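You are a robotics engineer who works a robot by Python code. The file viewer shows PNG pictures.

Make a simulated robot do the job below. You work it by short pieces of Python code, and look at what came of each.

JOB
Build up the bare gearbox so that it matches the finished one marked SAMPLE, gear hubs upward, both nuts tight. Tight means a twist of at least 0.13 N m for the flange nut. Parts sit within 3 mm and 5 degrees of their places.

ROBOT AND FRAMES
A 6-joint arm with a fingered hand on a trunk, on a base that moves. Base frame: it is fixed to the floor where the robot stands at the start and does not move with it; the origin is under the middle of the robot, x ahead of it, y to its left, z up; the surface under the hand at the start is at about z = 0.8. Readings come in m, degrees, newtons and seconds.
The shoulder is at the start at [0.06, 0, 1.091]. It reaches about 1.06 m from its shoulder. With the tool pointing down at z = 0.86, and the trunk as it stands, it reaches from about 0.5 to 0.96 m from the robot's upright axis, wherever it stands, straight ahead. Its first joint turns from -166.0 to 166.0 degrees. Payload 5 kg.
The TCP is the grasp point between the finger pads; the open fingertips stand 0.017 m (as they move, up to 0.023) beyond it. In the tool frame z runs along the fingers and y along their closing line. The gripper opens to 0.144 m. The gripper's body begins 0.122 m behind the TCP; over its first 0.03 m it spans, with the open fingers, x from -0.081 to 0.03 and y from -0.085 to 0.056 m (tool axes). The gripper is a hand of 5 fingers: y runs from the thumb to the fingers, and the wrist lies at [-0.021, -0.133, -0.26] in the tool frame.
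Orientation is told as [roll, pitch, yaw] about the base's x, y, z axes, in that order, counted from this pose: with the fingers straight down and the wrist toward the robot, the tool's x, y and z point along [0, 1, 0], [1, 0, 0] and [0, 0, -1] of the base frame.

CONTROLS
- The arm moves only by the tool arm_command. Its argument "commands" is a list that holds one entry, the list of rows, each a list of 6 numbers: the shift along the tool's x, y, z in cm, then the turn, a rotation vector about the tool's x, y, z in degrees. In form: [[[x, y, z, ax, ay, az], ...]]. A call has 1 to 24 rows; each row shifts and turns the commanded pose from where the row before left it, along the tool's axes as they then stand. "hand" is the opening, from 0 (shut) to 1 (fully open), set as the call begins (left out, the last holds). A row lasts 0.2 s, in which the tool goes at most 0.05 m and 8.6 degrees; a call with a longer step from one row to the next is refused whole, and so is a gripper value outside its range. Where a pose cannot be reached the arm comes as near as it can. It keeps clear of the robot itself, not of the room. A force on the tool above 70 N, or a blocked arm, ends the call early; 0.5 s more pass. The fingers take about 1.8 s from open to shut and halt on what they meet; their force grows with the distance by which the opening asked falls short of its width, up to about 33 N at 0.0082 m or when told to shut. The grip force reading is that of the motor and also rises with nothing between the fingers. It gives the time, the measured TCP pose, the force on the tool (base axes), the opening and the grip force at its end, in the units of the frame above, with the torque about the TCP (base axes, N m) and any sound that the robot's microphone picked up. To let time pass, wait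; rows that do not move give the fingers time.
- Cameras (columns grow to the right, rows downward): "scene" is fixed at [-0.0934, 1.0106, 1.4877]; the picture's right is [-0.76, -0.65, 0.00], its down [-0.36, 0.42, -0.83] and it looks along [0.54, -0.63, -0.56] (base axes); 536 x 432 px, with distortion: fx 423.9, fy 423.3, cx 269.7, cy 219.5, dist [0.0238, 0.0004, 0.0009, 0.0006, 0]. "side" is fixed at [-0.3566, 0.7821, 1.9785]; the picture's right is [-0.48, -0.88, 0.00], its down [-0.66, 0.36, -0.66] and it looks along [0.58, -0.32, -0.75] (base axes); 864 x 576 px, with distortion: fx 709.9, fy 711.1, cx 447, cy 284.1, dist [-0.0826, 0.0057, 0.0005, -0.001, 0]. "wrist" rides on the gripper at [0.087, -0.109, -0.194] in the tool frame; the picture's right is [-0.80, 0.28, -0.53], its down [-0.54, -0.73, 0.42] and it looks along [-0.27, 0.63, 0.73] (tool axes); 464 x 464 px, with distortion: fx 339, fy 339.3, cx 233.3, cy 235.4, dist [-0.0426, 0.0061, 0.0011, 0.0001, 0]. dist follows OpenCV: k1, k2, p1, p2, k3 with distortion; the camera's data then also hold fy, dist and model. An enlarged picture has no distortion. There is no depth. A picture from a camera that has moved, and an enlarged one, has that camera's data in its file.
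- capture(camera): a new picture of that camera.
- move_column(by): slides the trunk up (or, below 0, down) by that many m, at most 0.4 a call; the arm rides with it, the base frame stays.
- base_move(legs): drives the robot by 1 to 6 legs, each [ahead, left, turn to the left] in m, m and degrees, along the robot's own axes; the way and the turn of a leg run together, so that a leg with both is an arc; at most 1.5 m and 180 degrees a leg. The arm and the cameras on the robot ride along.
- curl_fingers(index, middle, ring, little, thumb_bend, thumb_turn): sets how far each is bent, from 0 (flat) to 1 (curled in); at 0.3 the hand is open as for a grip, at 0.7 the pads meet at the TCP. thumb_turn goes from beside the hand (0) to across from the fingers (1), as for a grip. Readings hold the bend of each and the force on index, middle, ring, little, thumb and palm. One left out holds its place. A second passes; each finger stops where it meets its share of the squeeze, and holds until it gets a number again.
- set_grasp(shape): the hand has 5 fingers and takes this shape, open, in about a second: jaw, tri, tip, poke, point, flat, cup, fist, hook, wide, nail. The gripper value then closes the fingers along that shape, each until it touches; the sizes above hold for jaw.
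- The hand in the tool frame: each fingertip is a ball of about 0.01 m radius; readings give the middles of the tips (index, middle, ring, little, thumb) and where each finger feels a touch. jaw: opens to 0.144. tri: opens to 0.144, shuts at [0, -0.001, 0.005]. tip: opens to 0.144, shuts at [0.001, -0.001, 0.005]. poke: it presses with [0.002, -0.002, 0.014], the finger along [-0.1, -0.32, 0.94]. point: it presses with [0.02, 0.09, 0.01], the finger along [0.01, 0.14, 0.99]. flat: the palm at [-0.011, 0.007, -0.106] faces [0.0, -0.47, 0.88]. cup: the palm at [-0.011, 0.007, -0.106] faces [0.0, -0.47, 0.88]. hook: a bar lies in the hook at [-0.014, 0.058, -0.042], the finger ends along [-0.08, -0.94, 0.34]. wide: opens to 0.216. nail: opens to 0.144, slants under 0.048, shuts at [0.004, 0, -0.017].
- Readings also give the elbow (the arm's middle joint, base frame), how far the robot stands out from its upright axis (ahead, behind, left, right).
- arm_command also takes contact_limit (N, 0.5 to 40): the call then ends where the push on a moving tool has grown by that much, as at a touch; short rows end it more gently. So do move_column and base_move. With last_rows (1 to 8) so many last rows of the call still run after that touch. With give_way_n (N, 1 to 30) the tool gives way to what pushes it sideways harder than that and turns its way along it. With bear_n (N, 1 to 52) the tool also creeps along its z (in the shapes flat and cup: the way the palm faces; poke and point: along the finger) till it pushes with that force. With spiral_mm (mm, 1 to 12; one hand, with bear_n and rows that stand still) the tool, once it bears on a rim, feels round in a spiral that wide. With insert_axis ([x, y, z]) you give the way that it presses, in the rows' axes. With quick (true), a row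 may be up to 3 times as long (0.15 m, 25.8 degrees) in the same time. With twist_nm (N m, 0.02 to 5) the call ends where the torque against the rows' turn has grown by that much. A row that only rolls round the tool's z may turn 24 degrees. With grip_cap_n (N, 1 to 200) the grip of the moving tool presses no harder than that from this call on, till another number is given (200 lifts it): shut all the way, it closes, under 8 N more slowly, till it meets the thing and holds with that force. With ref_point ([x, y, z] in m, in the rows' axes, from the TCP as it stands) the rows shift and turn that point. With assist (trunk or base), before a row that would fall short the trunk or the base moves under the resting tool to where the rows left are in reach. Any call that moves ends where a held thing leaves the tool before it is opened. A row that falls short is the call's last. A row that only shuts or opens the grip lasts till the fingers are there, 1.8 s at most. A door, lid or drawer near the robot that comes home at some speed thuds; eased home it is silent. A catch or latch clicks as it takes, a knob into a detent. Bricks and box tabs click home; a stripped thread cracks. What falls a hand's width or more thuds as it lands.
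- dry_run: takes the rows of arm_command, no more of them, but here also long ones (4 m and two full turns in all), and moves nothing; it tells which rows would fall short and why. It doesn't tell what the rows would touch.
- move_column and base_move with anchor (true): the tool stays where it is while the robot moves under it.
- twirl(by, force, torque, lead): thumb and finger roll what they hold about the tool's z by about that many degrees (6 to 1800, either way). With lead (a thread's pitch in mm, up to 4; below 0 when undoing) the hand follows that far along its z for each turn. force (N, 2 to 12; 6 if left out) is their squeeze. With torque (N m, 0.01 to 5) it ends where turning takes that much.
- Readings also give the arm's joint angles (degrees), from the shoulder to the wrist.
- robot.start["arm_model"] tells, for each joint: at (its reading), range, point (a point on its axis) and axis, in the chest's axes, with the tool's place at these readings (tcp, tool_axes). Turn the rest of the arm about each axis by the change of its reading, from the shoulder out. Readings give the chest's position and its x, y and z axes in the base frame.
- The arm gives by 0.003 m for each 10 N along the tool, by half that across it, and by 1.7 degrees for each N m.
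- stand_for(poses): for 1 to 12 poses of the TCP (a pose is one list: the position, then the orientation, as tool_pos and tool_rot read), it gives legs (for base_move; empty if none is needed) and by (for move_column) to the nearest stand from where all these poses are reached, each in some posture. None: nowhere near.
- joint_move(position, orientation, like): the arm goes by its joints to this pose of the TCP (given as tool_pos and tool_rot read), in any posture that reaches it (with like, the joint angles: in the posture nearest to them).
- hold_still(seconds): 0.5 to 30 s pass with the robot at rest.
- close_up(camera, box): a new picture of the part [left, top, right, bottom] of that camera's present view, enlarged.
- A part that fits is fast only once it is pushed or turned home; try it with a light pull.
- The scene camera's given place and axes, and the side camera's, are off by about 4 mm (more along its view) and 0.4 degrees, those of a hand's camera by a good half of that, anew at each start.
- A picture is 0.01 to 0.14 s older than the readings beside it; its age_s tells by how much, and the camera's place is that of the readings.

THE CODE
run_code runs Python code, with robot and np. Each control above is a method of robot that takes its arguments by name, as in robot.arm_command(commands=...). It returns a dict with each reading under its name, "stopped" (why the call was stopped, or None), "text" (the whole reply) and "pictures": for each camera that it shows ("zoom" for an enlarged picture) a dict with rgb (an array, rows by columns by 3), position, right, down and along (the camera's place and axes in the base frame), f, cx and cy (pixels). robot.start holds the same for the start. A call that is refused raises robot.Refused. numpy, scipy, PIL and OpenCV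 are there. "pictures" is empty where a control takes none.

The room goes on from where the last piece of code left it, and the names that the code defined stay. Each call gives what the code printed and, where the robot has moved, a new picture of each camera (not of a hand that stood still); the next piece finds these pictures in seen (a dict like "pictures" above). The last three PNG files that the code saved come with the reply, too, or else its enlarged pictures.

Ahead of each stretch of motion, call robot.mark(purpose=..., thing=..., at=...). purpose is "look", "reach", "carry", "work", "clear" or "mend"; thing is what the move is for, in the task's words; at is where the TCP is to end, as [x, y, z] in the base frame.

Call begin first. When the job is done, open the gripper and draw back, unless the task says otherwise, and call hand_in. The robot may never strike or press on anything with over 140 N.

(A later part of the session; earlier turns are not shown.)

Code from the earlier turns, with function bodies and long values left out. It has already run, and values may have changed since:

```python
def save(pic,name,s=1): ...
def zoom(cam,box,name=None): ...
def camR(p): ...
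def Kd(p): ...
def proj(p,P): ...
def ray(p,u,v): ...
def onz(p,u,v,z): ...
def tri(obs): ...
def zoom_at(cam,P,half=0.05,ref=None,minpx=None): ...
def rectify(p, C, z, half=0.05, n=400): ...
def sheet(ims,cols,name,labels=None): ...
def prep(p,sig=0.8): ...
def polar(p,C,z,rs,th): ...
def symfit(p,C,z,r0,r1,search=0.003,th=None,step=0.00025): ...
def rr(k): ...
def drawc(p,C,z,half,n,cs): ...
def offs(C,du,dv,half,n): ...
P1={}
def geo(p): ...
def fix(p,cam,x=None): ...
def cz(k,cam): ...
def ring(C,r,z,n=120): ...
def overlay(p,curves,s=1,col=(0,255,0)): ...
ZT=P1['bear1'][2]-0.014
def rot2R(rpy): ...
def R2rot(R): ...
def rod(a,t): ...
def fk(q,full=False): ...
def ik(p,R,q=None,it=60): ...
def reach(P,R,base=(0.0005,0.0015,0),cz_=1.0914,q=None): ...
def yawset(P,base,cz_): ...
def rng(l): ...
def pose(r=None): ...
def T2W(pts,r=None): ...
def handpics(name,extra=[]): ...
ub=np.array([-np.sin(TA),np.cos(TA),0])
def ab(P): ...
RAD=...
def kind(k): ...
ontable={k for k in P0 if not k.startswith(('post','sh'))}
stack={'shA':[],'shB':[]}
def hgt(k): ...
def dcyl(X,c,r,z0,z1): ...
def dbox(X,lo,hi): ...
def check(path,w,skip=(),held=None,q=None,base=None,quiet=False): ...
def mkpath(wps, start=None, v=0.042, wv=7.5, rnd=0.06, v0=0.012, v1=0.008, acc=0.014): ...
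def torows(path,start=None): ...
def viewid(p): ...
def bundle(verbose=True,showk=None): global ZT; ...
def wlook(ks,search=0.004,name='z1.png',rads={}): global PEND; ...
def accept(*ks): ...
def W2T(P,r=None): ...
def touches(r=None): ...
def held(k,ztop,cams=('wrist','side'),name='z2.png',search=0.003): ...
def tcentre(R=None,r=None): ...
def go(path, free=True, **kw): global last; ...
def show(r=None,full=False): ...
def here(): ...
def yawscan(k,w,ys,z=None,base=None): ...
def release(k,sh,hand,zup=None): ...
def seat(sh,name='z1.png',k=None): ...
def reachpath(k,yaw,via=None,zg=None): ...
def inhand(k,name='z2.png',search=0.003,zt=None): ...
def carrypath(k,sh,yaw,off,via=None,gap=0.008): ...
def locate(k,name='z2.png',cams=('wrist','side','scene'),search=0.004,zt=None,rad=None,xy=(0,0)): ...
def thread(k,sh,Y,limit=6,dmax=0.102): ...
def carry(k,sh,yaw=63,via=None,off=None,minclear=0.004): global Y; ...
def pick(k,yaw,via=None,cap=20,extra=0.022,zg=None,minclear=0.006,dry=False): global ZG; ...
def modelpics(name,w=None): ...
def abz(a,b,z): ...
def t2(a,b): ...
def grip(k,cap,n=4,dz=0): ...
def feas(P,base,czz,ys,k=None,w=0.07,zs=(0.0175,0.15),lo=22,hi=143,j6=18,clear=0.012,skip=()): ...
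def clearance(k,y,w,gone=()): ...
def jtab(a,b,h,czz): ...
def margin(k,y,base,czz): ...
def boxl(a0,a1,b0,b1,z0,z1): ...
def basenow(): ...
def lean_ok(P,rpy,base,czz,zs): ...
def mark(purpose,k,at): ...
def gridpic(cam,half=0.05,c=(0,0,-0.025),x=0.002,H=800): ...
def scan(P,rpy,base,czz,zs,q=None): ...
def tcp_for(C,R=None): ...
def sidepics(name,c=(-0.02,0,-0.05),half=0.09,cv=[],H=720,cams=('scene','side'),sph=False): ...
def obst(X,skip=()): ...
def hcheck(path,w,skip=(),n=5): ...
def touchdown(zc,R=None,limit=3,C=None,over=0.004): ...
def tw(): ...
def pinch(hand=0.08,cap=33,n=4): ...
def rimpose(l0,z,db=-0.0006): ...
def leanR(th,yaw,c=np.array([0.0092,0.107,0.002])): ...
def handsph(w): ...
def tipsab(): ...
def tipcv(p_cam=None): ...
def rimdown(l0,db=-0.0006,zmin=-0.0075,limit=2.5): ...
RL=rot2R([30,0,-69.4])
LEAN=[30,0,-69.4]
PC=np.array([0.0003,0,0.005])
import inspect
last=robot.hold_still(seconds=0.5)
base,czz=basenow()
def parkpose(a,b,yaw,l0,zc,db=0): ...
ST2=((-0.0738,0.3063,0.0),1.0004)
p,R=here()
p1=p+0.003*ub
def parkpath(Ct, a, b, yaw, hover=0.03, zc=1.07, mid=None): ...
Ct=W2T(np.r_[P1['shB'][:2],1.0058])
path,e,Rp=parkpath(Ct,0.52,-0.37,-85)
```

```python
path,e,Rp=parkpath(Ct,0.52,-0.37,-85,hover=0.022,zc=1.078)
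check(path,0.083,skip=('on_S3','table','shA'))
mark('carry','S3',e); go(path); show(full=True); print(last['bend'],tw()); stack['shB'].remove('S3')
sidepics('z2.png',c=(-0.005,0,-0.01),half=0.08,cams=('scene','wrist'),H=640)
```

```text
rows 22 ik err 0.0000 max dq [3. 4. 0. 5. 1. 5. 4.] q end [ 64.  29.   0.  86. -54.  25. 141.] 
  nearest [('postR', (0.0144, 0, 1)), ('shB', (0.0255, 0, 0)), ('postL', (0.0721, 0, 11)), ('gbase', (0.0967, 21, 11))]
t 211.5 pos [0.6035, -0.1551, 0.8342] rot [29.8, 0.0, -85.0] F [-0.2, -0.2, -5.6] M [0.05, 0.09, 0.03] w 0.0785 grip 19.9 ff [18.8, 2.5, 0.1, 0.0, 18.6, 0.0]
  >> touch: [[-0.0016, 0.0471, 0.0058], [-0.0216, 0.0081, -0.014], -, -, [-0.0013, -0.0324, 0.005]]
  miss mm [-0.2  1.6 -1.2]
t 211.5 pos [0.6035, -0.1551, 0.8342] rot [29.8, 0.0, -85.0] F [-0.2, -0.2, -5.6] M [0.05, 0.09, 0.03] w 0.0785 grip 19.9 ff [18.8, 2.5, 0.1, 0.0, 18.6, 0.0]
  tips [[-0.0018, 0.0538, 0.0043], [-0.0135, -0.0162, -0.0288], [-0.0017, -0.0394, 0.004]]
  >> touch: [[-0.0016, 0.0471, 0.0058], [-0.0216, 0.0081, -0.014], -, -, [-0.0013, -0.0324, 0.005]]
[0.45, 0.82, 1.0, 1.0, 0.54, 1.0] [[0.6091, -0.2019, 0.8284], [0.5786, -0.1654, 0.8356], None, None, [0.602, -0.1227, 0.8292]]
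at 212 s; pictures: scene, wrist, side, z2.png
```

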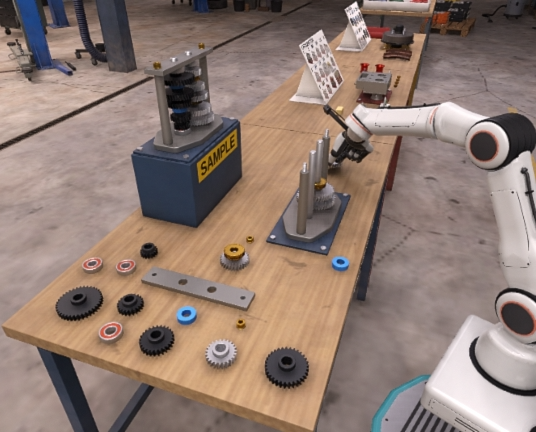

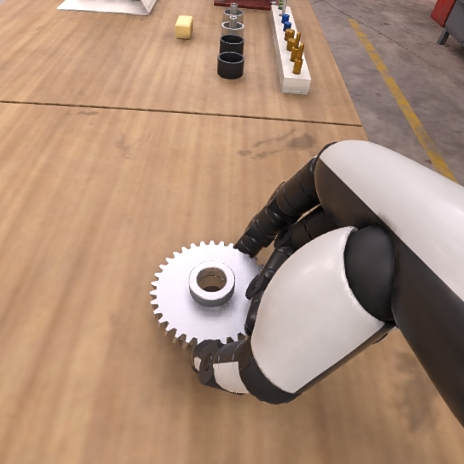

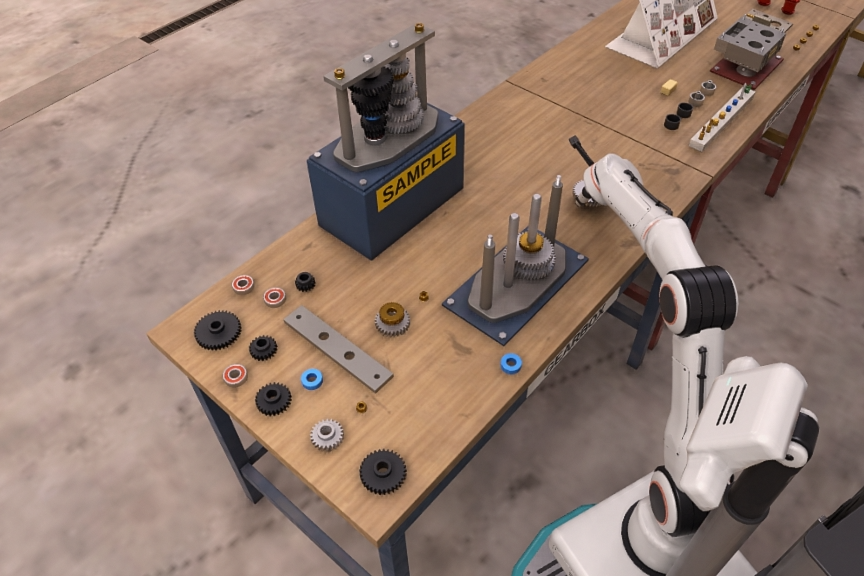

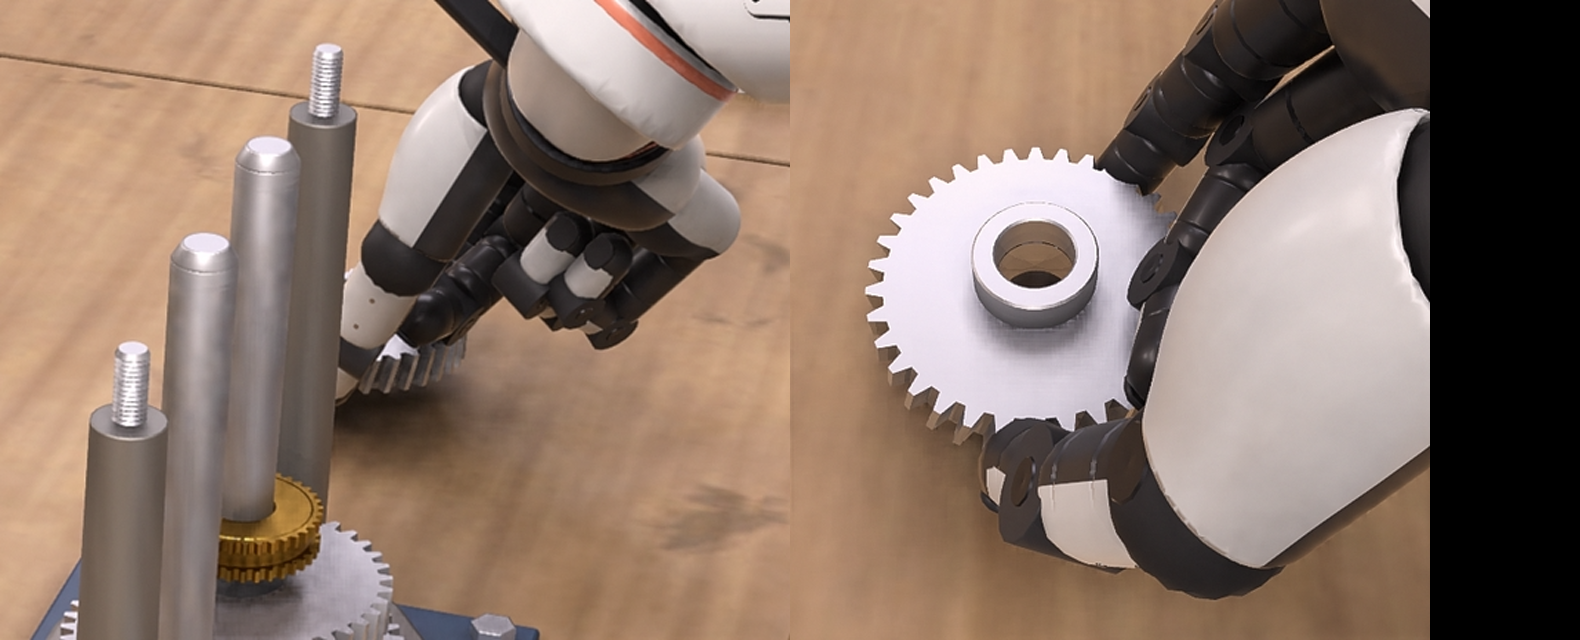

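```python
p,R=here()
path=[(p-[0,0,d],R) for d in (0.005,0.009,0.012,0.014,0.016,0.018,0.020,0.022)]
go(path,free=False,contact_limit=3); show(full=True); print(tw()); print('underside',(np.array(last['tool_pos'])+pose()[1]@Ct)[2]-ZT)
```

```text
t 213.6 pos [0.6031, -0.1557, 0.8181] rot [29.8, 0.1, -85.0] F [-0.4, 1.3, -4.5] M [0.1, 0.11, 0.0] w 0.0784 grip 20.7 ff [18.9, 2.6, 0.0, 0.0, 19.6, 0.0]
  >> touch: [[-0.0014, 0.0475, 0.0059], [-0.0212, 0.0084, -0.0132], -, -, [-0.0002, -0.0314, 0.0045]]
  >> stopped in row 8: the force on the tool changed by as much as was asked; the commanded pose now lies on the row's line, as far along as the tool got
  miss mm [-0.5  0.1  5.4]
t 213.6 pos [0.6031, -0.1557, 0.8181] rot [29.8, 0.1, -85.0] F [-0.4, 1.3, -4.5] M [0.1, 0.11, 0.0] w 0.0784 grip 20.7 ff [18.9, 2.6, 0.0, 0.0, 19.6, 0.0]
  tips [[-0.0018, 0.0538, 0.0043], [-0.0135, -0.0162, -0.0288], [-0.0007, -0.0397, 0.0042]]
  >> touch: [[-0.0014, 0.0475, 0.0059], [-0.0212, 0.0084, -0.0132], -, -, [-0.0002, -0.0314, 0.0045]]
  >> stopped in row 8: the force on the tool changed by as much as was asked; the commanded pose now lies on the row's line, as far along as the tool got
[[0.6089, -0.2029, 0.8122], [0.579, -0.1662, 0.819], None, None, [0.6024, -0.1242, 0.8142]]
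underside 0.004691874578441113
at 214 s; pictures: scene, wrist, side
```

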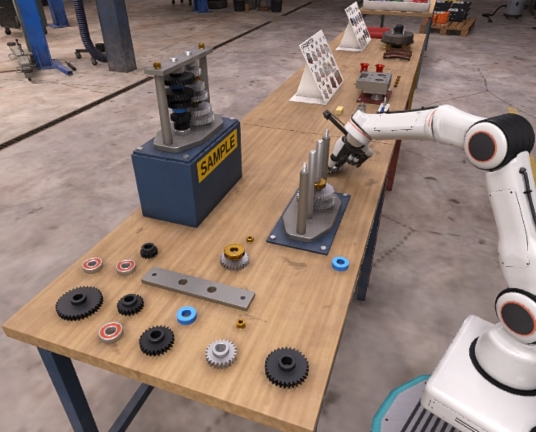

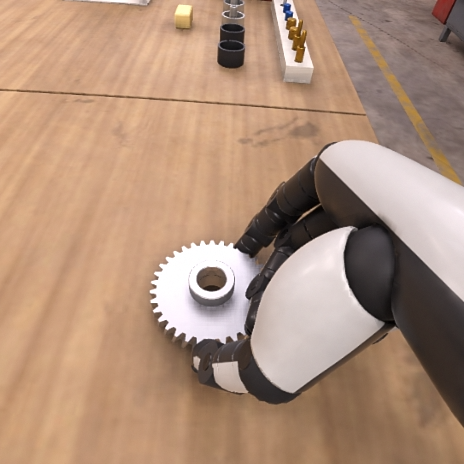

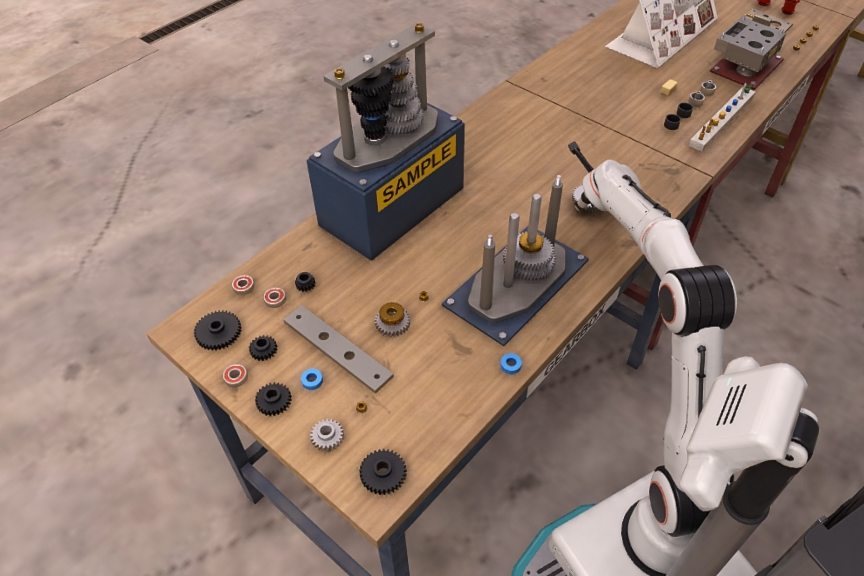

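```python
P1['S3']=np.r_[(np.array(last['tool_pos'])+pose()[1]@Ct)[:2],ZT+0.025]; ontable.add('S3') if isinstance(ontable,set) else ontable.append('S3')
zf=ZT+0.026+0.014+0.025+0.014; print(zf,stack)
def backpath(l0,z,yawp):
    p,R=here(); yv=R[:,1]; p1=p+0.004*yv; E=rimpose(l0,z); F=rimpose(l0+0.04,z)
    wps=[([p1[0],p1[1],p[2]+0.008],[30,0,yawp]),([p1[0]-0.01,p1[1],ZT+0.13],[30,0,yawp]),(np.r_[(rimpose(l0+0.07,0)-0.07*ub)[:2],1.03],[30,0,0.7*LEAN[2]+0.3*yawp]),(np.r_[rimpose(l0+0.035,0)[:2],1.0],LEAN),(E+[0,0,0.035],LEAN),(E,LEAN)]
    return [(p,R)]*2+mkpath(wps,start=here(),v=0.035,rnd=[0.004,0.06,0.05,0.03,0.02],v0=0.004,v1=0.005,acc=0.009)
path=backpath(0.028,zf+0.014,-85)
check(path,0.095,skip=('S3','table')); hcheck(path,0.095,skip=('S3','table'),n=6)
for (p_,R_) in path: 
    c=p_+R_@PC; print(np.round(ab(c),3),round(c[2],3),end=' | ')
print(); print(robot.dry_run(commands=[torows(path[:24],here())])['text'][:400])
```

```text
0.8790998128225203 {'shA': [], 'shB': ['bear4', 'S1', 'S2', 'brass2']}
rows 22 ik err 0.0000 max dq [4. 5. 0. 4. 2. 3. 5.] q end [ 44.  -6.   0. 119. -57.  30. 144.] 
  nearest [('on_S2', (0.0085, 21, 0)), ('postR', (0.0098, 19, 0)), ('shA', (0.013, 19, 10)), ('on_brass2', (0.0269, 21, 10))]
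[('on_S2', (0.0085, 21, 0)), ('postR', (0.0098, 19, 0)), ('shA', (0.013, 19, 10)), ('on_brass2', (0.0269, 21, 10)), ('on_S1', (0.029, 21, 0)), ('shB', (0.0429, 21, 10))]
[ 0.512 -0.359] 0.814 | [ 0.512 -0.359] 0.814 | [ 0.512 -0.36 ] 0.817 | [ 0.511 -0.362] 0.829 | [ 0.509 -0.362] 0.85 | [ 0.506 -0.36 ] 0.88 | [ 0.5   -0.352] 0.911 | [ 0.489 -0.332] 0.935 | [ 0.476 -0.306] 0.951 | [ 0.463 -0.278] 0.964 | [ 0.449 -0.25 ] 0.977 | [ 0.436 -0.222] 0.99 | [ 0.422 -0.195] 1.003 | [ 0.411 -0.166] 1.014 | [ 0.409 -0.132] 1.017 | [ 0.42  -0.103] 1.007 | [ 0.436 -0.08 ] 0.989 | [ 0.452 -0.076] 0.96 | [ 0.465 -0.076] 0.933 | [ 0.469 -0.076] 0.911 | [ 0.469 -0.076] 0.898 | [ 0.469 -0.076] 0.893 | 
every row is in reach
fingertips at the last pose, as now bent (base frame): [[0.483, 0.043, 0.892], [0.433, 0.099, 0.915], [0.388, 0.071, 0.959], [0.37, 0.067, 0.957], [0.45, 0.131, 0.893]]
at 214 s; pictures: scene, wrist, side
```

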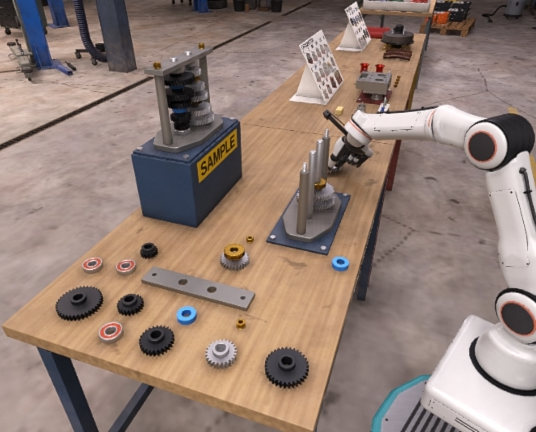

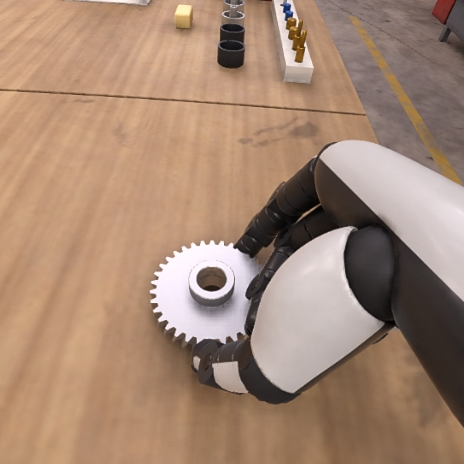

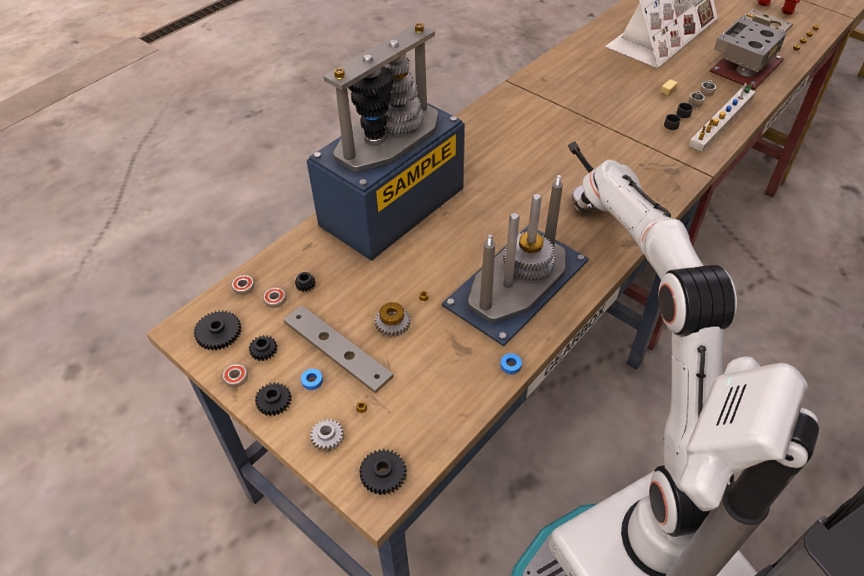

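```python
am=robot.start['arm_model']; print(am)
print(last['joint angles'],last['elbow'],last['chest position'])
base,czz=basenow(); q=np.array(last['joint angles'],float)
for p_,R_ in path:
    q,e,s=reach(p_,R_,base,czz,q); print(q.round(0), round(e,4), np.round(s,3), fk(q,True)[2][3].round(3))
for z in (0.872,0.847,0.9,0.95,1.0,1.05,1.08):
    q,e,s=reach(rimpose(0.015,z),RL,base,czz,q); print(z,q.round(0), round(e,4), np.round(s,3))
```

```text
{'at': [-44.83, -11.01, 0.0, 107.98, -48.67, 68.85, 36.11], 'range': [[-164.0, 164.0], [-84.0, 118.0], [0.0, 0.0], [2.0, 147.0], [-164.0, 164.0], [-164.0, 164.0], [-172.0, 172.0]], 'point': [[0.0597, -0.0009, -0.1714], [0.0597, -0.0011, 0.0003], [0.0453, -0.0155, 0.1044], [0.0389, -0.022, 0.3549], [0.1347, 0.0732, 0.378], [0.3311, 0.2685, 0.3444], [0.3732, 0.2686, 0.2885]], 'axis': [[0.0003, 0.001, -1.0], [-0.705, 0.7092, 0.0005], [0.0, 0.0, 0.0], [-0.705, 0.7092, 0.0005], [0.704, 0.6999, -0.1205], [-0.1068, 0.7006, -0.7055], [0.6017, 0.0013, -0.7987]], 'slides': [False, False, False, False, False, False, False], 'tcp': [0.4644, 0.2902, 0.0842], 'tool_axes': [[-0.0002, 1.0, 0.0015], [1.0, 0.0002, -0.0001], [-0.0001, 0.0015, -1.0]]}
[20.3, 26.0, 0.0, 84.4, -51.2, 40.8, 91.3] [0.0699, 0.1006, 1.142] [-0.1687, 0.1649, 0.8408]
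[ 64.  29.   0.  87. -55.  24. 143.] 0.0 0.073 [ 0.367 -0.114  0.291]
[ 64.  29.   0.  87. -55.  24. 143.] 0.0 1 [ 0.367 -0.114  0.291]
[ 64.  29.   0.  87. -55.  24. 143.] 0.0 0.074 [ 0.366 -0.115  0.292]
[ 64.  29.   0.  86. -54.  25. 141.] 0.0 0.075 [ 0.364 -0.115  0.297]
[ 64.  28.   0.  84. -52.  27. 137.] 0.0 0.078 [ 0.358 -0.113  0.307]
[ 64.  27.   0.  82. -51.  31. 133.] 0.0 0.082 [ 0.351 -0.111  0.319]
[ 64.  24.   0.  81. -49.  34. 129.] 0.0 0.085 [ 0.338 -0.106  0.334]
[ 64.  20.   0.  83. -49.  35. 127.] 0.0 0.087 [ 0.317 -0.096  0.35 ]
[ 63.  15.   0.  87. -48.  36. 125.] 0.0 0.09 [ 0.292 -0.083  0.362]
[ 62.  10.   0.  92. -47.  36. 124.] 0.0 0.091 [ 0.265 -0.07   0.372]
[ 61.   6.   0.  95. -47.  37. 123.] 0.0 0.093 [ 0.238 -0.057  0.38 ]
[ 60.   1.   0.  98. -46.  38. 121.] 0.0 0.094 [ 0.211 -0.045  0.386]
[ 58.  -3.   0. 101. -46.  40. 119.] 0.0 0.095 [ 0.184 -0.035  0.391]
[ 57.  -8.   0. 104. -46.  42. 118.] 0.0 0.095 [ 0.159 -0.024  0.394]
[ 53. -11.   0. 106. -47.  43. 119.] 0.0 0.094 [ 0.14  -0.015  0.393]
[ 49. -12.   0. 109. -49.  43. 122.] 0.0 0.094 [ 0.134 -0.009  0.389]
[ 46. -12.   0. 111. -51.  42. 126.] 0.0 0.094 [ 0.139 -0.005  0.383]
[ 45. -10.   0. 113. -53.  38. 131.] 0.0 0.091 [ 0.154 -0.003  0.375]
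[ 44.  -7.   0. 115. -54.  35. 137.] 0.0 0.089 [ 0.169 -0.002  0.367]
[ 44.  -6.   0. 117. -56.  32. 140.] 0.0 0.086 [ 0.176 -0.001  0.36 ]
[ 44.  -6.   0. 118. -57.  31. 143.] 0.0 0.083 [ 0.178 -0.001  0.356]
[ 44.  -6.   0. 119. -57.  30. 144.] 0.0 0.082 [ 0.179 -0.001  0.354]
0.872 [ 43.  -3.   0. 119. -59.  28. 148.] 0.0 0.08
0.847 [ 43.  -2.   0. 122. -62.  25. 153.] 0.0 0.075
0.9 [ 43.  -4.   0. 116. -57.  31. 143.] 0.0 0.085
0.95 [ 43.  -5.   0. 110. -54.  38. 135.] 0.0 0.093
1.0 [ 43.  -5.   0. 103. -53.  45. 127.] 0.0 0.1
1.05 [ 43.  -4.   0.  95. -53.  52. 121.] 0.0 0.104
1.08 [ 43.  -3.   0.  90. -53.  56. 117.] 0.0 0.101
at 214 s; pictures: none, as the robot has not moved
```

```python
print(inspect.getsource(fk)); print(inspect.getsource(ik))
import builtins,dis
used=set()
def gl(code):
    s={i.argval for i in dis.get_instructions(code) if i.opname=='LOAD_GLOBAL'}
    for c in code.co_consts:
        if hasattr(c,'co_code'): s|=gl(c)
    return s
for n_,v_ in list(globals().items()):
    if hasattr(v_,'__code__') and v_.__code__.co_filename.startswith('code'): used|=gl(v_.__code__)
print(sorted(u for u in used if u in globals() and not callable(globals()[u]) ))
```

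```text
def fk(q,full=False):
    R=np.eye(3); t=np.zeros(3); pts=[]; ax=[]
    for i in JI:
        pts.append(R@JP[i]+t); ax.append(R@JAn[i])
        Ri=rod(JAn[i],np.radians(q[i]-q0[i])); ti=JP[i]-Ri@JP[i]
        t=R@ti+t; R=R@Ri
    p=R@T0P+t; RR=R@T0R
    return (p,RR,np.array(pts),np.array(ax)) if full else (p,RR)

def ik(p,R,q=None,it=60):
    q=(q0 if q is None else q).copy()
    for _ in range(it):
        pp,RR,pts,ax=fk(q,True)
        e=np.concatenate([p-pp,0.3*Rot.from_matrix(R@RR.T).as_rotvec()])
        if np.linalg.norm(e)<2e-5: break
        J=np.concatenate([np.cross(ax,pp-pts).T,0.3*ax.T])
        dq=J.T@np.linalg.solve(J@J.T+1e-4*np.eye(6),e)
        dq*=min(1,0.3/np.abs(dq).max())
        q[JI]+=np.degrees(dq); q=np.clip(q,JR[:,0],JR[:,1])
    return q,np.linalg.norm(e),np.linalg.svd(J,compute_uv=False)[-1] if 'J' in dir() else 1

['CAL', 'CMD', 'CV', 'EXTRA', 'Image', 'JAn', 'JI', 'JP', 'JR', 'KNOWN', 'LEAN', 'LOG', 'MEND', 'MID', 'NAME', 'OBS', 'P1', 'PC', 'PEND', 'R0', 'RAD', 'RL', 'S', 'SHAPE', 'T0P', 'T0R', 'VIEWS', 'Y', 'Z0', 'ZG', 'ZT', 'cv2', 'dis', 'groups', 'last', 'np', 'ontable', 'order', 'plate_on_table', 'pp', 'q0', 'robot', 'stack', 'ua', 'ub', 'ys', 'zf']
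at 214 s; pictures: none, as the robot has not moved
```

```python
q0=np.array(am['at'],float)
base,czz=basenow(); q=np.array(last['joint angles'],float)
print(reach(*pose(),base,czz,q)[0].round(1), q)
path=backpath(0.028,zf+0.014,-85); check(path,0.095,skip=('S3','table'))
for a in (0.39,0.42,0.45):
    for b in (-0.26,-0.29,-0.32,-0.38,-0.41,-0.44,-0.50):
        ok=[]
        for yaw in (-110,-100,-90,-80,-70,-60,-50,-40,-30,-20):
            P,R=parkpose(a,b,yaw,0.014,ZT+0.014)
            q=np.array([20,20,0,100,-50,35,90],float); good=True; j6=99; el=999
            for z in (0.25,0.15,0.07,0.0):
                q,e,s=reach(P+[0,0,z],R,base,czz,q); good&=e<1e-3; j6=min(j6,q[5]); el=min(el,q[3])
            if good and j6>14 and el>45:
                e,near,_=check([(P+[0,0,z],R) for z in (0.0,0.07,0.15,0.25)],0.12,skip=('table','on_S2','on_S1'),quiet=True,q=q)
                if near[0][1][0]>0.012: ok.append(yaw)
        print(a,b,'park yaws',ok,'| repick',feas(abz(a,b,ZT),ST2[0],ST2[1],[float(y) for y in range(-60,130,10)],w=0.13,skip=('table',)))
print('S3',feas(P1['S3'],ST2[0],ST2[1],[float(y) for y in range(-60,130,10)],k='S3',w=0.107,skip=('table',)))
```

```text
[ 20.1  26.1   0.   84.5 -51.7  40.8  91.8] [ 20.3  26.    0.   84.4 -51.2  40.8  91.3]
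rows 22 ik err 0.0000 max dq [4. 5. 0. 4. 2. 3. 5.] q end [  0.  -9.   0. 116. -53.  47.  92.] 
  nearest [('on_S2', (0.0085, 21, 0)), ('postR', (0.0098, 19, 0)), ('shA', (0.013, 19, 10)), ('on_brass2', (0.0269, 21, 10))]
0.39 -0.26 park yaws [-80, -70, -60, -50, -40, -30, -20] | repick [-30.0, -20.0, -10.0, 0.0, 10.0, 20.0, 30.0, 40.0]
0.39 -0.29 park yaws [-110, -100, -90, -80, -70, -60, -50, -40, -30, -20] | repick [-30.0, -20.0, -10.0, 0.0, 10.0, 20.0, 30.0, 40.0, 50.0, 60.0]
0.39 -0.32 park yaws [-110, -100, -90, -80, -70, -60, -50, -40, -30] | repick [-60.0, -50.0, -40.0, -30.0, -20.0, 20.0, 30.0, 40.0, 50.0]
0.39 -0.38 park yaws [-110, -100, -90, -80, -70, -60, -50, -40] | repick [-60.0, -50.0, -40.0, -30.0, -20.0, -10.0, 0.0]
0.39 -0.41 park yaws [-110, -100, -90, -80, -70, -60, -50] | repick [-60.0, -50.0, -40.0, -30.0, -20.0, -10.0, 0.0, 10.0, 20.0]
0.39 -0.44 park yaws [-110, -100, -90, -80, -70, -60] | repick [-60.0, -50.0, -40.0, -30.0, -20.0, -10.0, 0.0]
0.39 -0.5 park yaws [] | repick [-60.0, -50.0, -40.0, -30.0]
0.42 -0.26 park yaws [-50, -40, -30, -20] | repick [-30.0, -20.0, -10.0, 0.0, 10.0, 20.0, 30.0, 40.0]
0.42 -0.29 park yaws [-110, -100, -60, -50, -40] | repick [10.0, 20.0, 30.0, 40.0, 50.0, 60.0]
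0.42 -0.32 park yaws [-110, -100, -90, -80, -70, -60, -50, -40] | repick [30.0, 40.0, 50.0]
0.42 -0.38 park yaws [-110, -100, -90, -80, -70, -60, -50] | repick [-60.0, -50.0, -40.0, -30.0, -20.0]
0.42 -0.41 park yaws [-110, -100, -90, -80, -70, -60] | repick [-60.0, -50.0, -40.0, -30.0, -20.0, -10.0, 0.0]
0.42 -0.44 park yaws [-100, -90, -80, -70] | repick [-60.0, -50.0, -40.0, -30.0, -20.0, -10.0, 0.0]
0.42 -0.5 park yaws [] | repick [-60.0, -50.0, -40.0, -30.0]
0.45 -0.26 park yaws [] | repick [-10.0, 0.0, 10.0, 20.0, 30.0, 40.0]
0.45 -0.29 park yaws [-60] | repick [10.0, 20.0, 30.0, 40.0, 50.0, 60.0]
0.45 -0.32 park yaws [-110, -100, -90, -80, -70, -60] | repick [40.0, 50.0]
0.45 -0.38 park yaws [-100, -90, -80, -70, -60, -50] | repick [-60.0, -50.0, -40.0, -30.0]
0.45 -0.41 park yaws [-80, -70, -60] | repick [-60.0, -50.0, -40.0, -30.0, -20.0, -10.0]
0.45 -0.44 park yaws [] | repick [-60.0, -50.0, -40.0, -30.0, -20.0, -10.0, 0.0]
0.45 -0.5 park yaws [] | repick [-60.0, -50.0, -40.0]
S3 [-60.0, -50.0, -40.0, -30.0, -20.0, -10.0, 0.0, 10.0, 20.0]
at 214 s; pictures: none, as the robot has not moved
```

```python
path=backpath(0.028,zf+0.014,-85)
mark('reach','S2',path[-1][0]); go(path,hand=0.66); print(last['bend']); tipsab(); print(tw())
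sidepics('z2.png',c=(0,0,-0.01),half=0.08,cams=('scene','wrist'),H=640)
pz=fix(zoom_at('side',P1['S3'],0.08),'side'); save(overlay(pz,[ring(P1['S3'],0.016,ZT+0.025),ring(P1['S3'],0.043,ZT+0.014)]),'z1.png')
```

```text
t 219.6 pos [0.4634, 0.0938, 0.8972] rot [29.8, -0.1, -69.3] F [0.3, 0.4, 0.6] M [-0.01, 0.0, -0.02] w 0.0923 grip 0.1 ff [0.0, 0.0, 0.0, 0.1, 0.0, 0.1]
  tips [[0.0003, 0.0584, 0.0059], [-0.0114, -0.0054, -0.0652], [-0.0003, -0.059, 0.0032]]
  miss mm [ 0.4  0.9 -0.1]
[0.43, 0.93, 0.95, 0.96, 0.45, 0.99]
   index l,b,z-face mm 26.7 -58.3 13.2
   middle l,b,z-face mm 72.3 5.5 69.0
   thumb l,b,z-face mm 28.8 59.1 15.1
[]
at 220 s; pictures: scene, wrist, side, z2.png, z1.png
```

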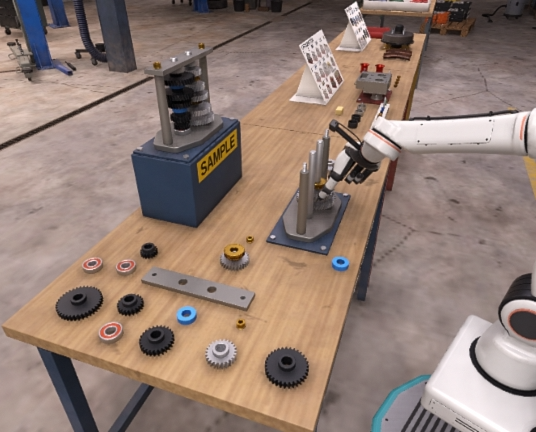

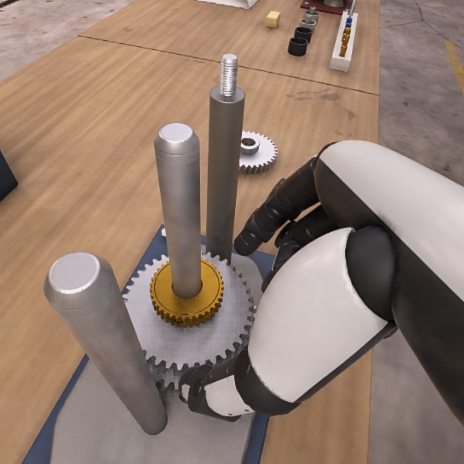

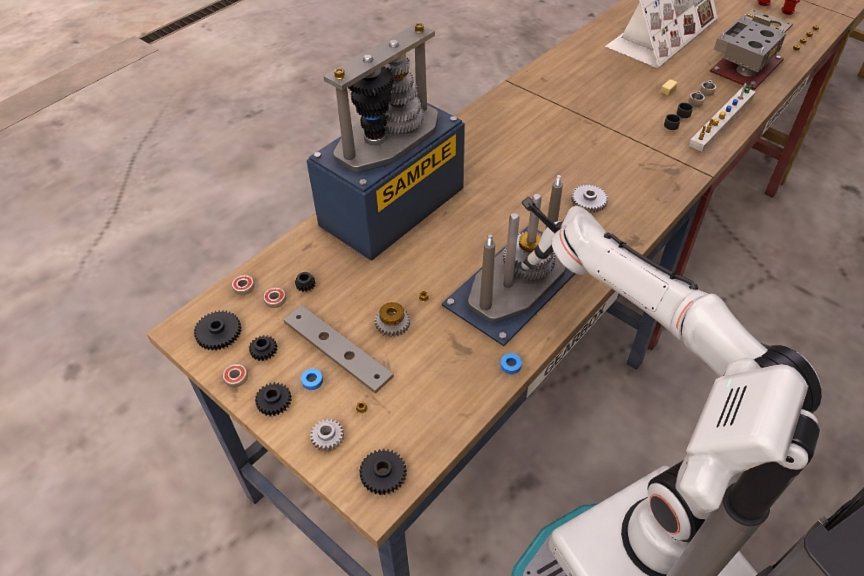

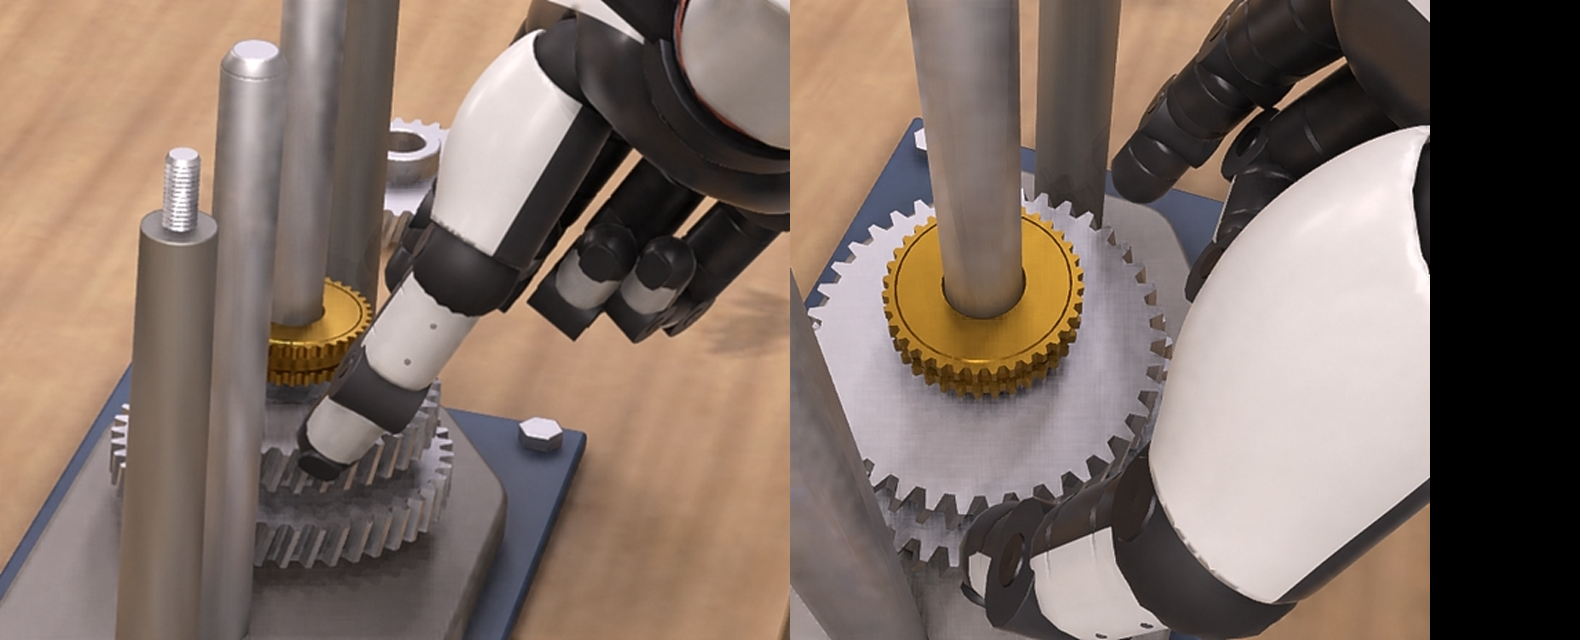

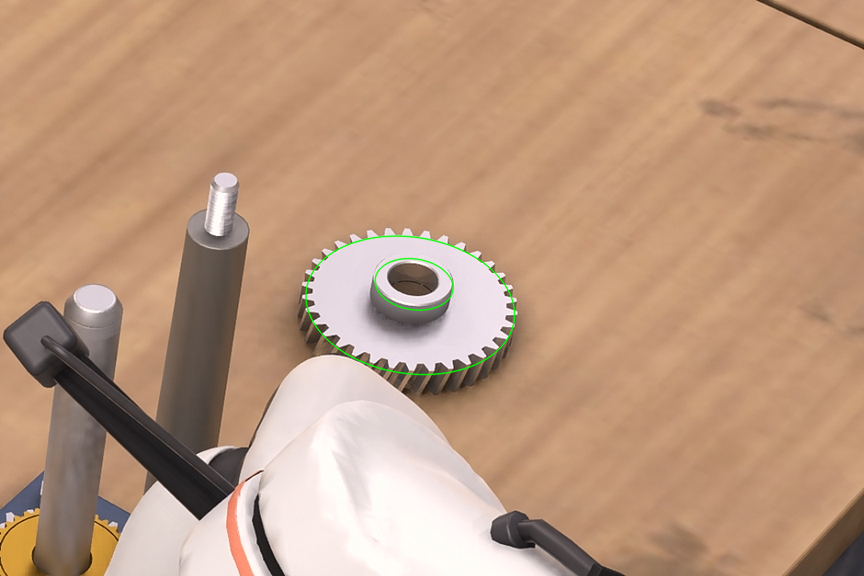

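```python
print(RAD)
path=[(rimpose(l,zf+z,-0.0012),RL) for l,z in ((0.028,0.007),(0.027,0.0),(0.0255,-0.005),(0.023,-0.007),(0.020,-0.0072),(0.018,-0.0072),(0.0165,-0.0072))]
hcheck(path,0.0974,skip=('on_S2',)); print(robot.dry_run(commands=[torows(path,here())])['text'][:100])
mark('reach','S2',path[-1][0]); go(path,contact_limit=2.5); tipsab(); print(tw())
if not last['stopped']:
    pinch(0.495,33,3); tipsab()
sidepics('z2.png',c=(0,0,-0.01),half=0.07,cams=('scene','wrist'),H=640)
```

```text
{'bear': 0.0235, 'blue': 0.021, 'brass': 0.026, 'K1': 0.022, 'K2': 0.0282, 'K3': 0.0345, 'K4': 0.042, 'K5': 0.0483, 'S1': 0.057, 'S2': 0.0508, 'S3': 0.0445, 'S4': 0.037, 'S5': 0.0308, 'nut': 0.011}
[('postR', (0.0003, 6, 0)), ('shA', (0.0037, 6, 10)), ('on_S1', (0.0079, 6, 0)), ('on_brass2', (0.0165, 6, 6)), ('shB', (0.0315, 6, 6))]
every row is in reach
fingertips at the last pose, as now bent (base frame): [[0.497, 0.042, 0.871],
t 221.5 pos [0.4738, 0.0958, 0.8752] rot [29.8, 0.1, -69.2] F [0.2, -0.3, -0.4] M [0.01, -0.03, 0.03] w 0.0923 grip 0.1 ff [0.1, 0.0, 0.1, 0.1, 0.1, 0.0]
  miss mm [-0.1 -0.6 -0.9]
   index l,b,z-face mm 16.2 -60.1 -9.0
   middle l,b,z-face mm 61.9 3.5 47.0
   thumb l,b,z-face mm 18.5 57.3 -6.7
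[]
t 223.0 pos [0.4727, 0.0981, 0.877] rot [30.0, 0.2, -69.2] F [-1.9, 1.2, 0.7] M [0.1, 0.05, 0.03] w 0.0795 grip 32.6 ff [29.7, 0.0, 0.0, 0.1, 32.7, 0.1]
  tips [[-0.0007, 0.0507, 0.0061], [-0.0119, -0.0045, -0.0812], [-0.0004, -0.0535, 0.004]]
  >> mean force: [-1.81, 1.55, 0.51]
  >> touch: [[0.0027, 0.0438, 0.0067], -, -, -, [0.0001, -0.0444, 0.0047]]
  miss mm [-1.2  1.9  1.3]
  touch world [[0.4936, 0.0592, 0.8724], None, None, None, [0.4592, 0.1405, 0.8731]]
   index l,b,z-face mm 17.2 -49.8 -7.9
   middle l,b,z-face mm 70.7 4.9 62.3
   thumb l,b,z-face mm 18.3 54.3 -5.6
at 223 s; pictures: scene, wrist, side, z2.png
```

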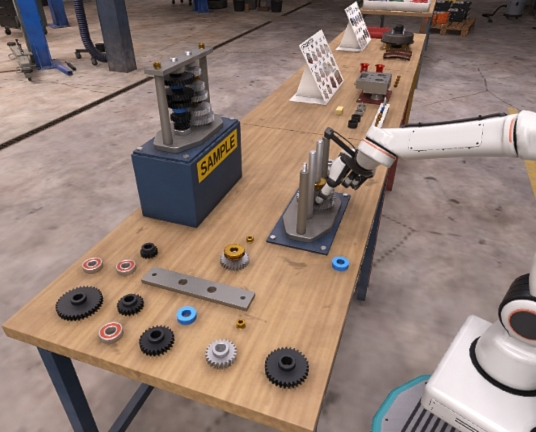

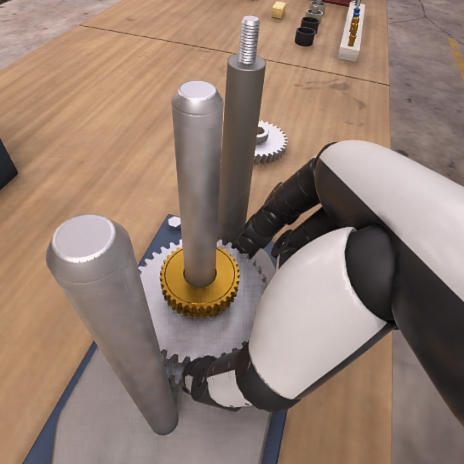

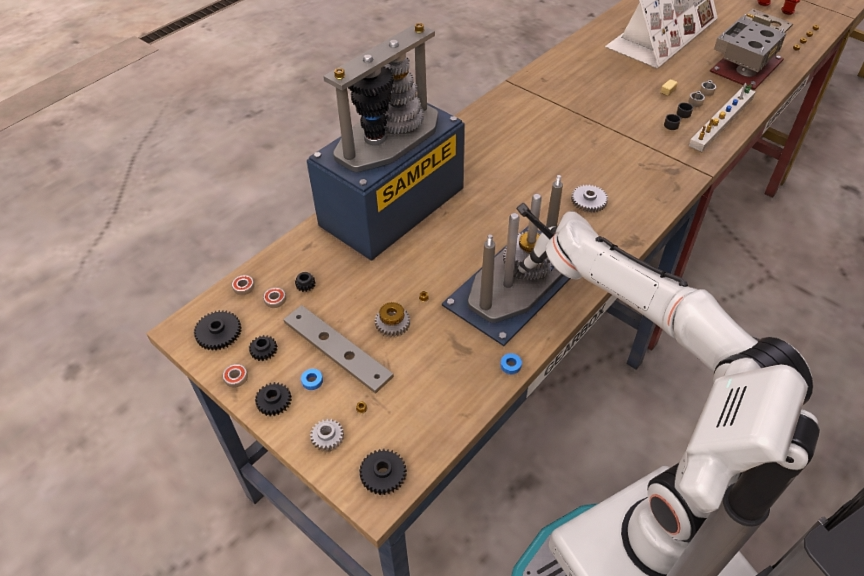

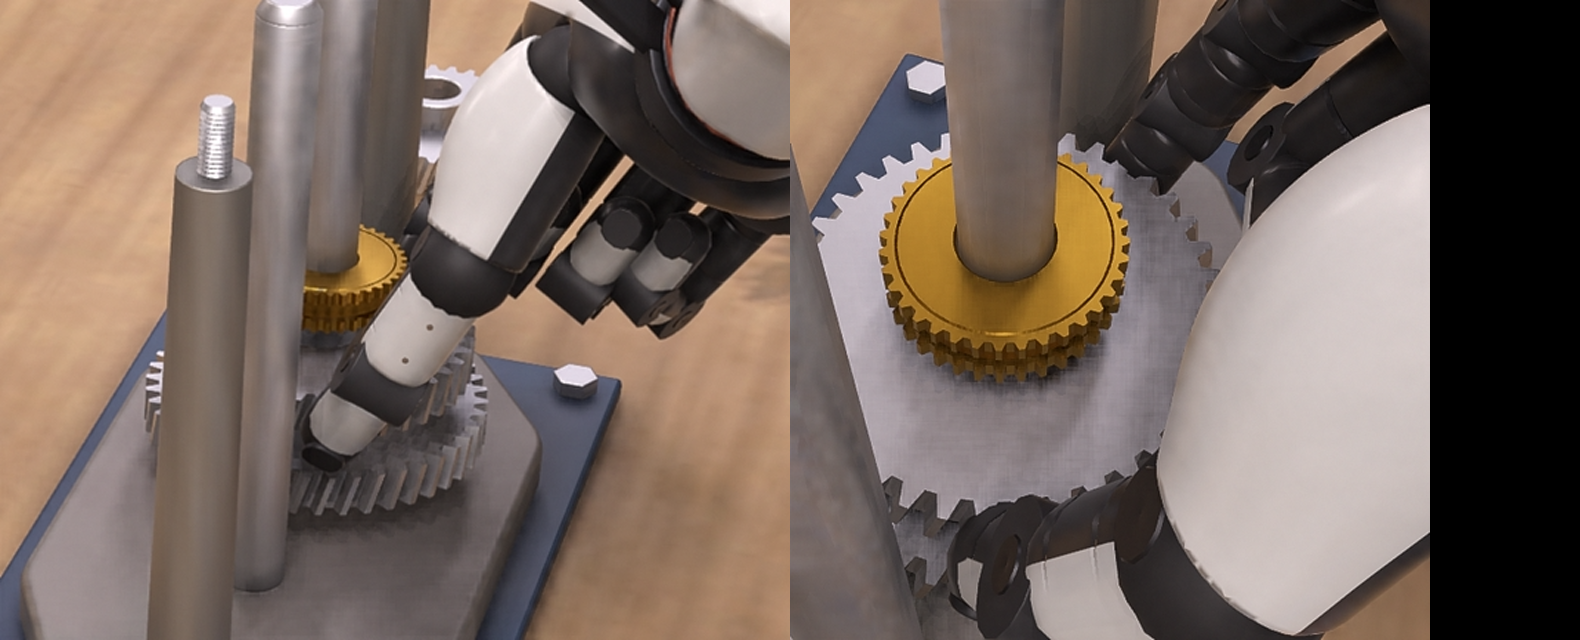

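```python
def laystop(n=0.825):
    global last
    for i in range(6):
        last=robot.curl_fingers(middle=n); print(last['bend'],last['finger forces'],last['ft_force'])
        if last['bend'][1]<=n+0.003 or last['finger forces'][1]>0.5: break
    show(full=True); tipsab(); print(tw())
laystop()
sidepics('z2.png',c=(0,0,-0.01),half=0.07,cams=('scene','wrist'),H=640)
```

```text
[0.47, 0.93, 1.0, 1.0, 0.49, 1.0] [29.4, 0.1, 0.0, 0.0, 32.5, 0.0] [-1.0, 2.0, 0.8]
[0.47, 0.9, 1.0, 1.0, 0.49, 1.0] [29.4, 0.1, 0.0, 0.1, 32.5, 0.1] [-2.1, 2.2, 0.4]
[0.47, 0.86, 1.0, 1.0, 0.49, 1.0] [29.3, 0.0, 0.1, 0.0, 32.4, 0.1] [-0.8, 1.0, 1.1]
[0.47, 0.83, 1.0, 1.0, 0.49, 1.0] [29.3, 0.3, 0.0, 0.0, 32.5, 0.0] [-0.7, 2.1, 1.4]
[0.47, 0.83, 1.0, 1.0, 0.49, 1.0] [29.3, 0.4, 0.0, 0.0, 32.5, 0.0] [-2.3, 2.3, 1.9]
[0.47, 0.83, 1.0, 1.0, 0.49, 1.0] [29.4, 0.4, 0.0, 0.1, 32.6, 0.0] [-1.8, 1.5, 0.6]
t 228.5 pos [0.473, 0.098, 0.877] rot [30.0, 0.1, -69.1] F [-1.8, 1.5, 0.6] M [0.01, 0.03, 0.08] w 0.0884 grip 31.0 ff [29.4, 0.4, 0.0, 0.1, 32.6, 0.0]
  tips [[-0.0007, 0.0507, 0.0061], [-0.0129, -0.0169, -0.0329], [0.0005, -0.0524, 0.0039]]
  >> mean force: [-1.19, 2.05, 1.0]
  >> touch: [[0.0018, 0.0441, 0.0061], [-0.0193, 0.0063, -0.015], -, -, [0.0001, -0.0446, 0.0046]]
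   index l,b,z-face mm 16.9 -50.0 -7.8
   middle l,b,z-face mm 47.3 17.3 20.0
   thumb l,b,z-face mm 17.5 53.0 -5.1
[[0.493, 0.0585, 0.8725], [0.4526, 0.0835, 0.8803], None, None, [0.4593, 0.1405, 0.8731]]
at 229 s; pictures: scene, wrist, side, z2.png
```

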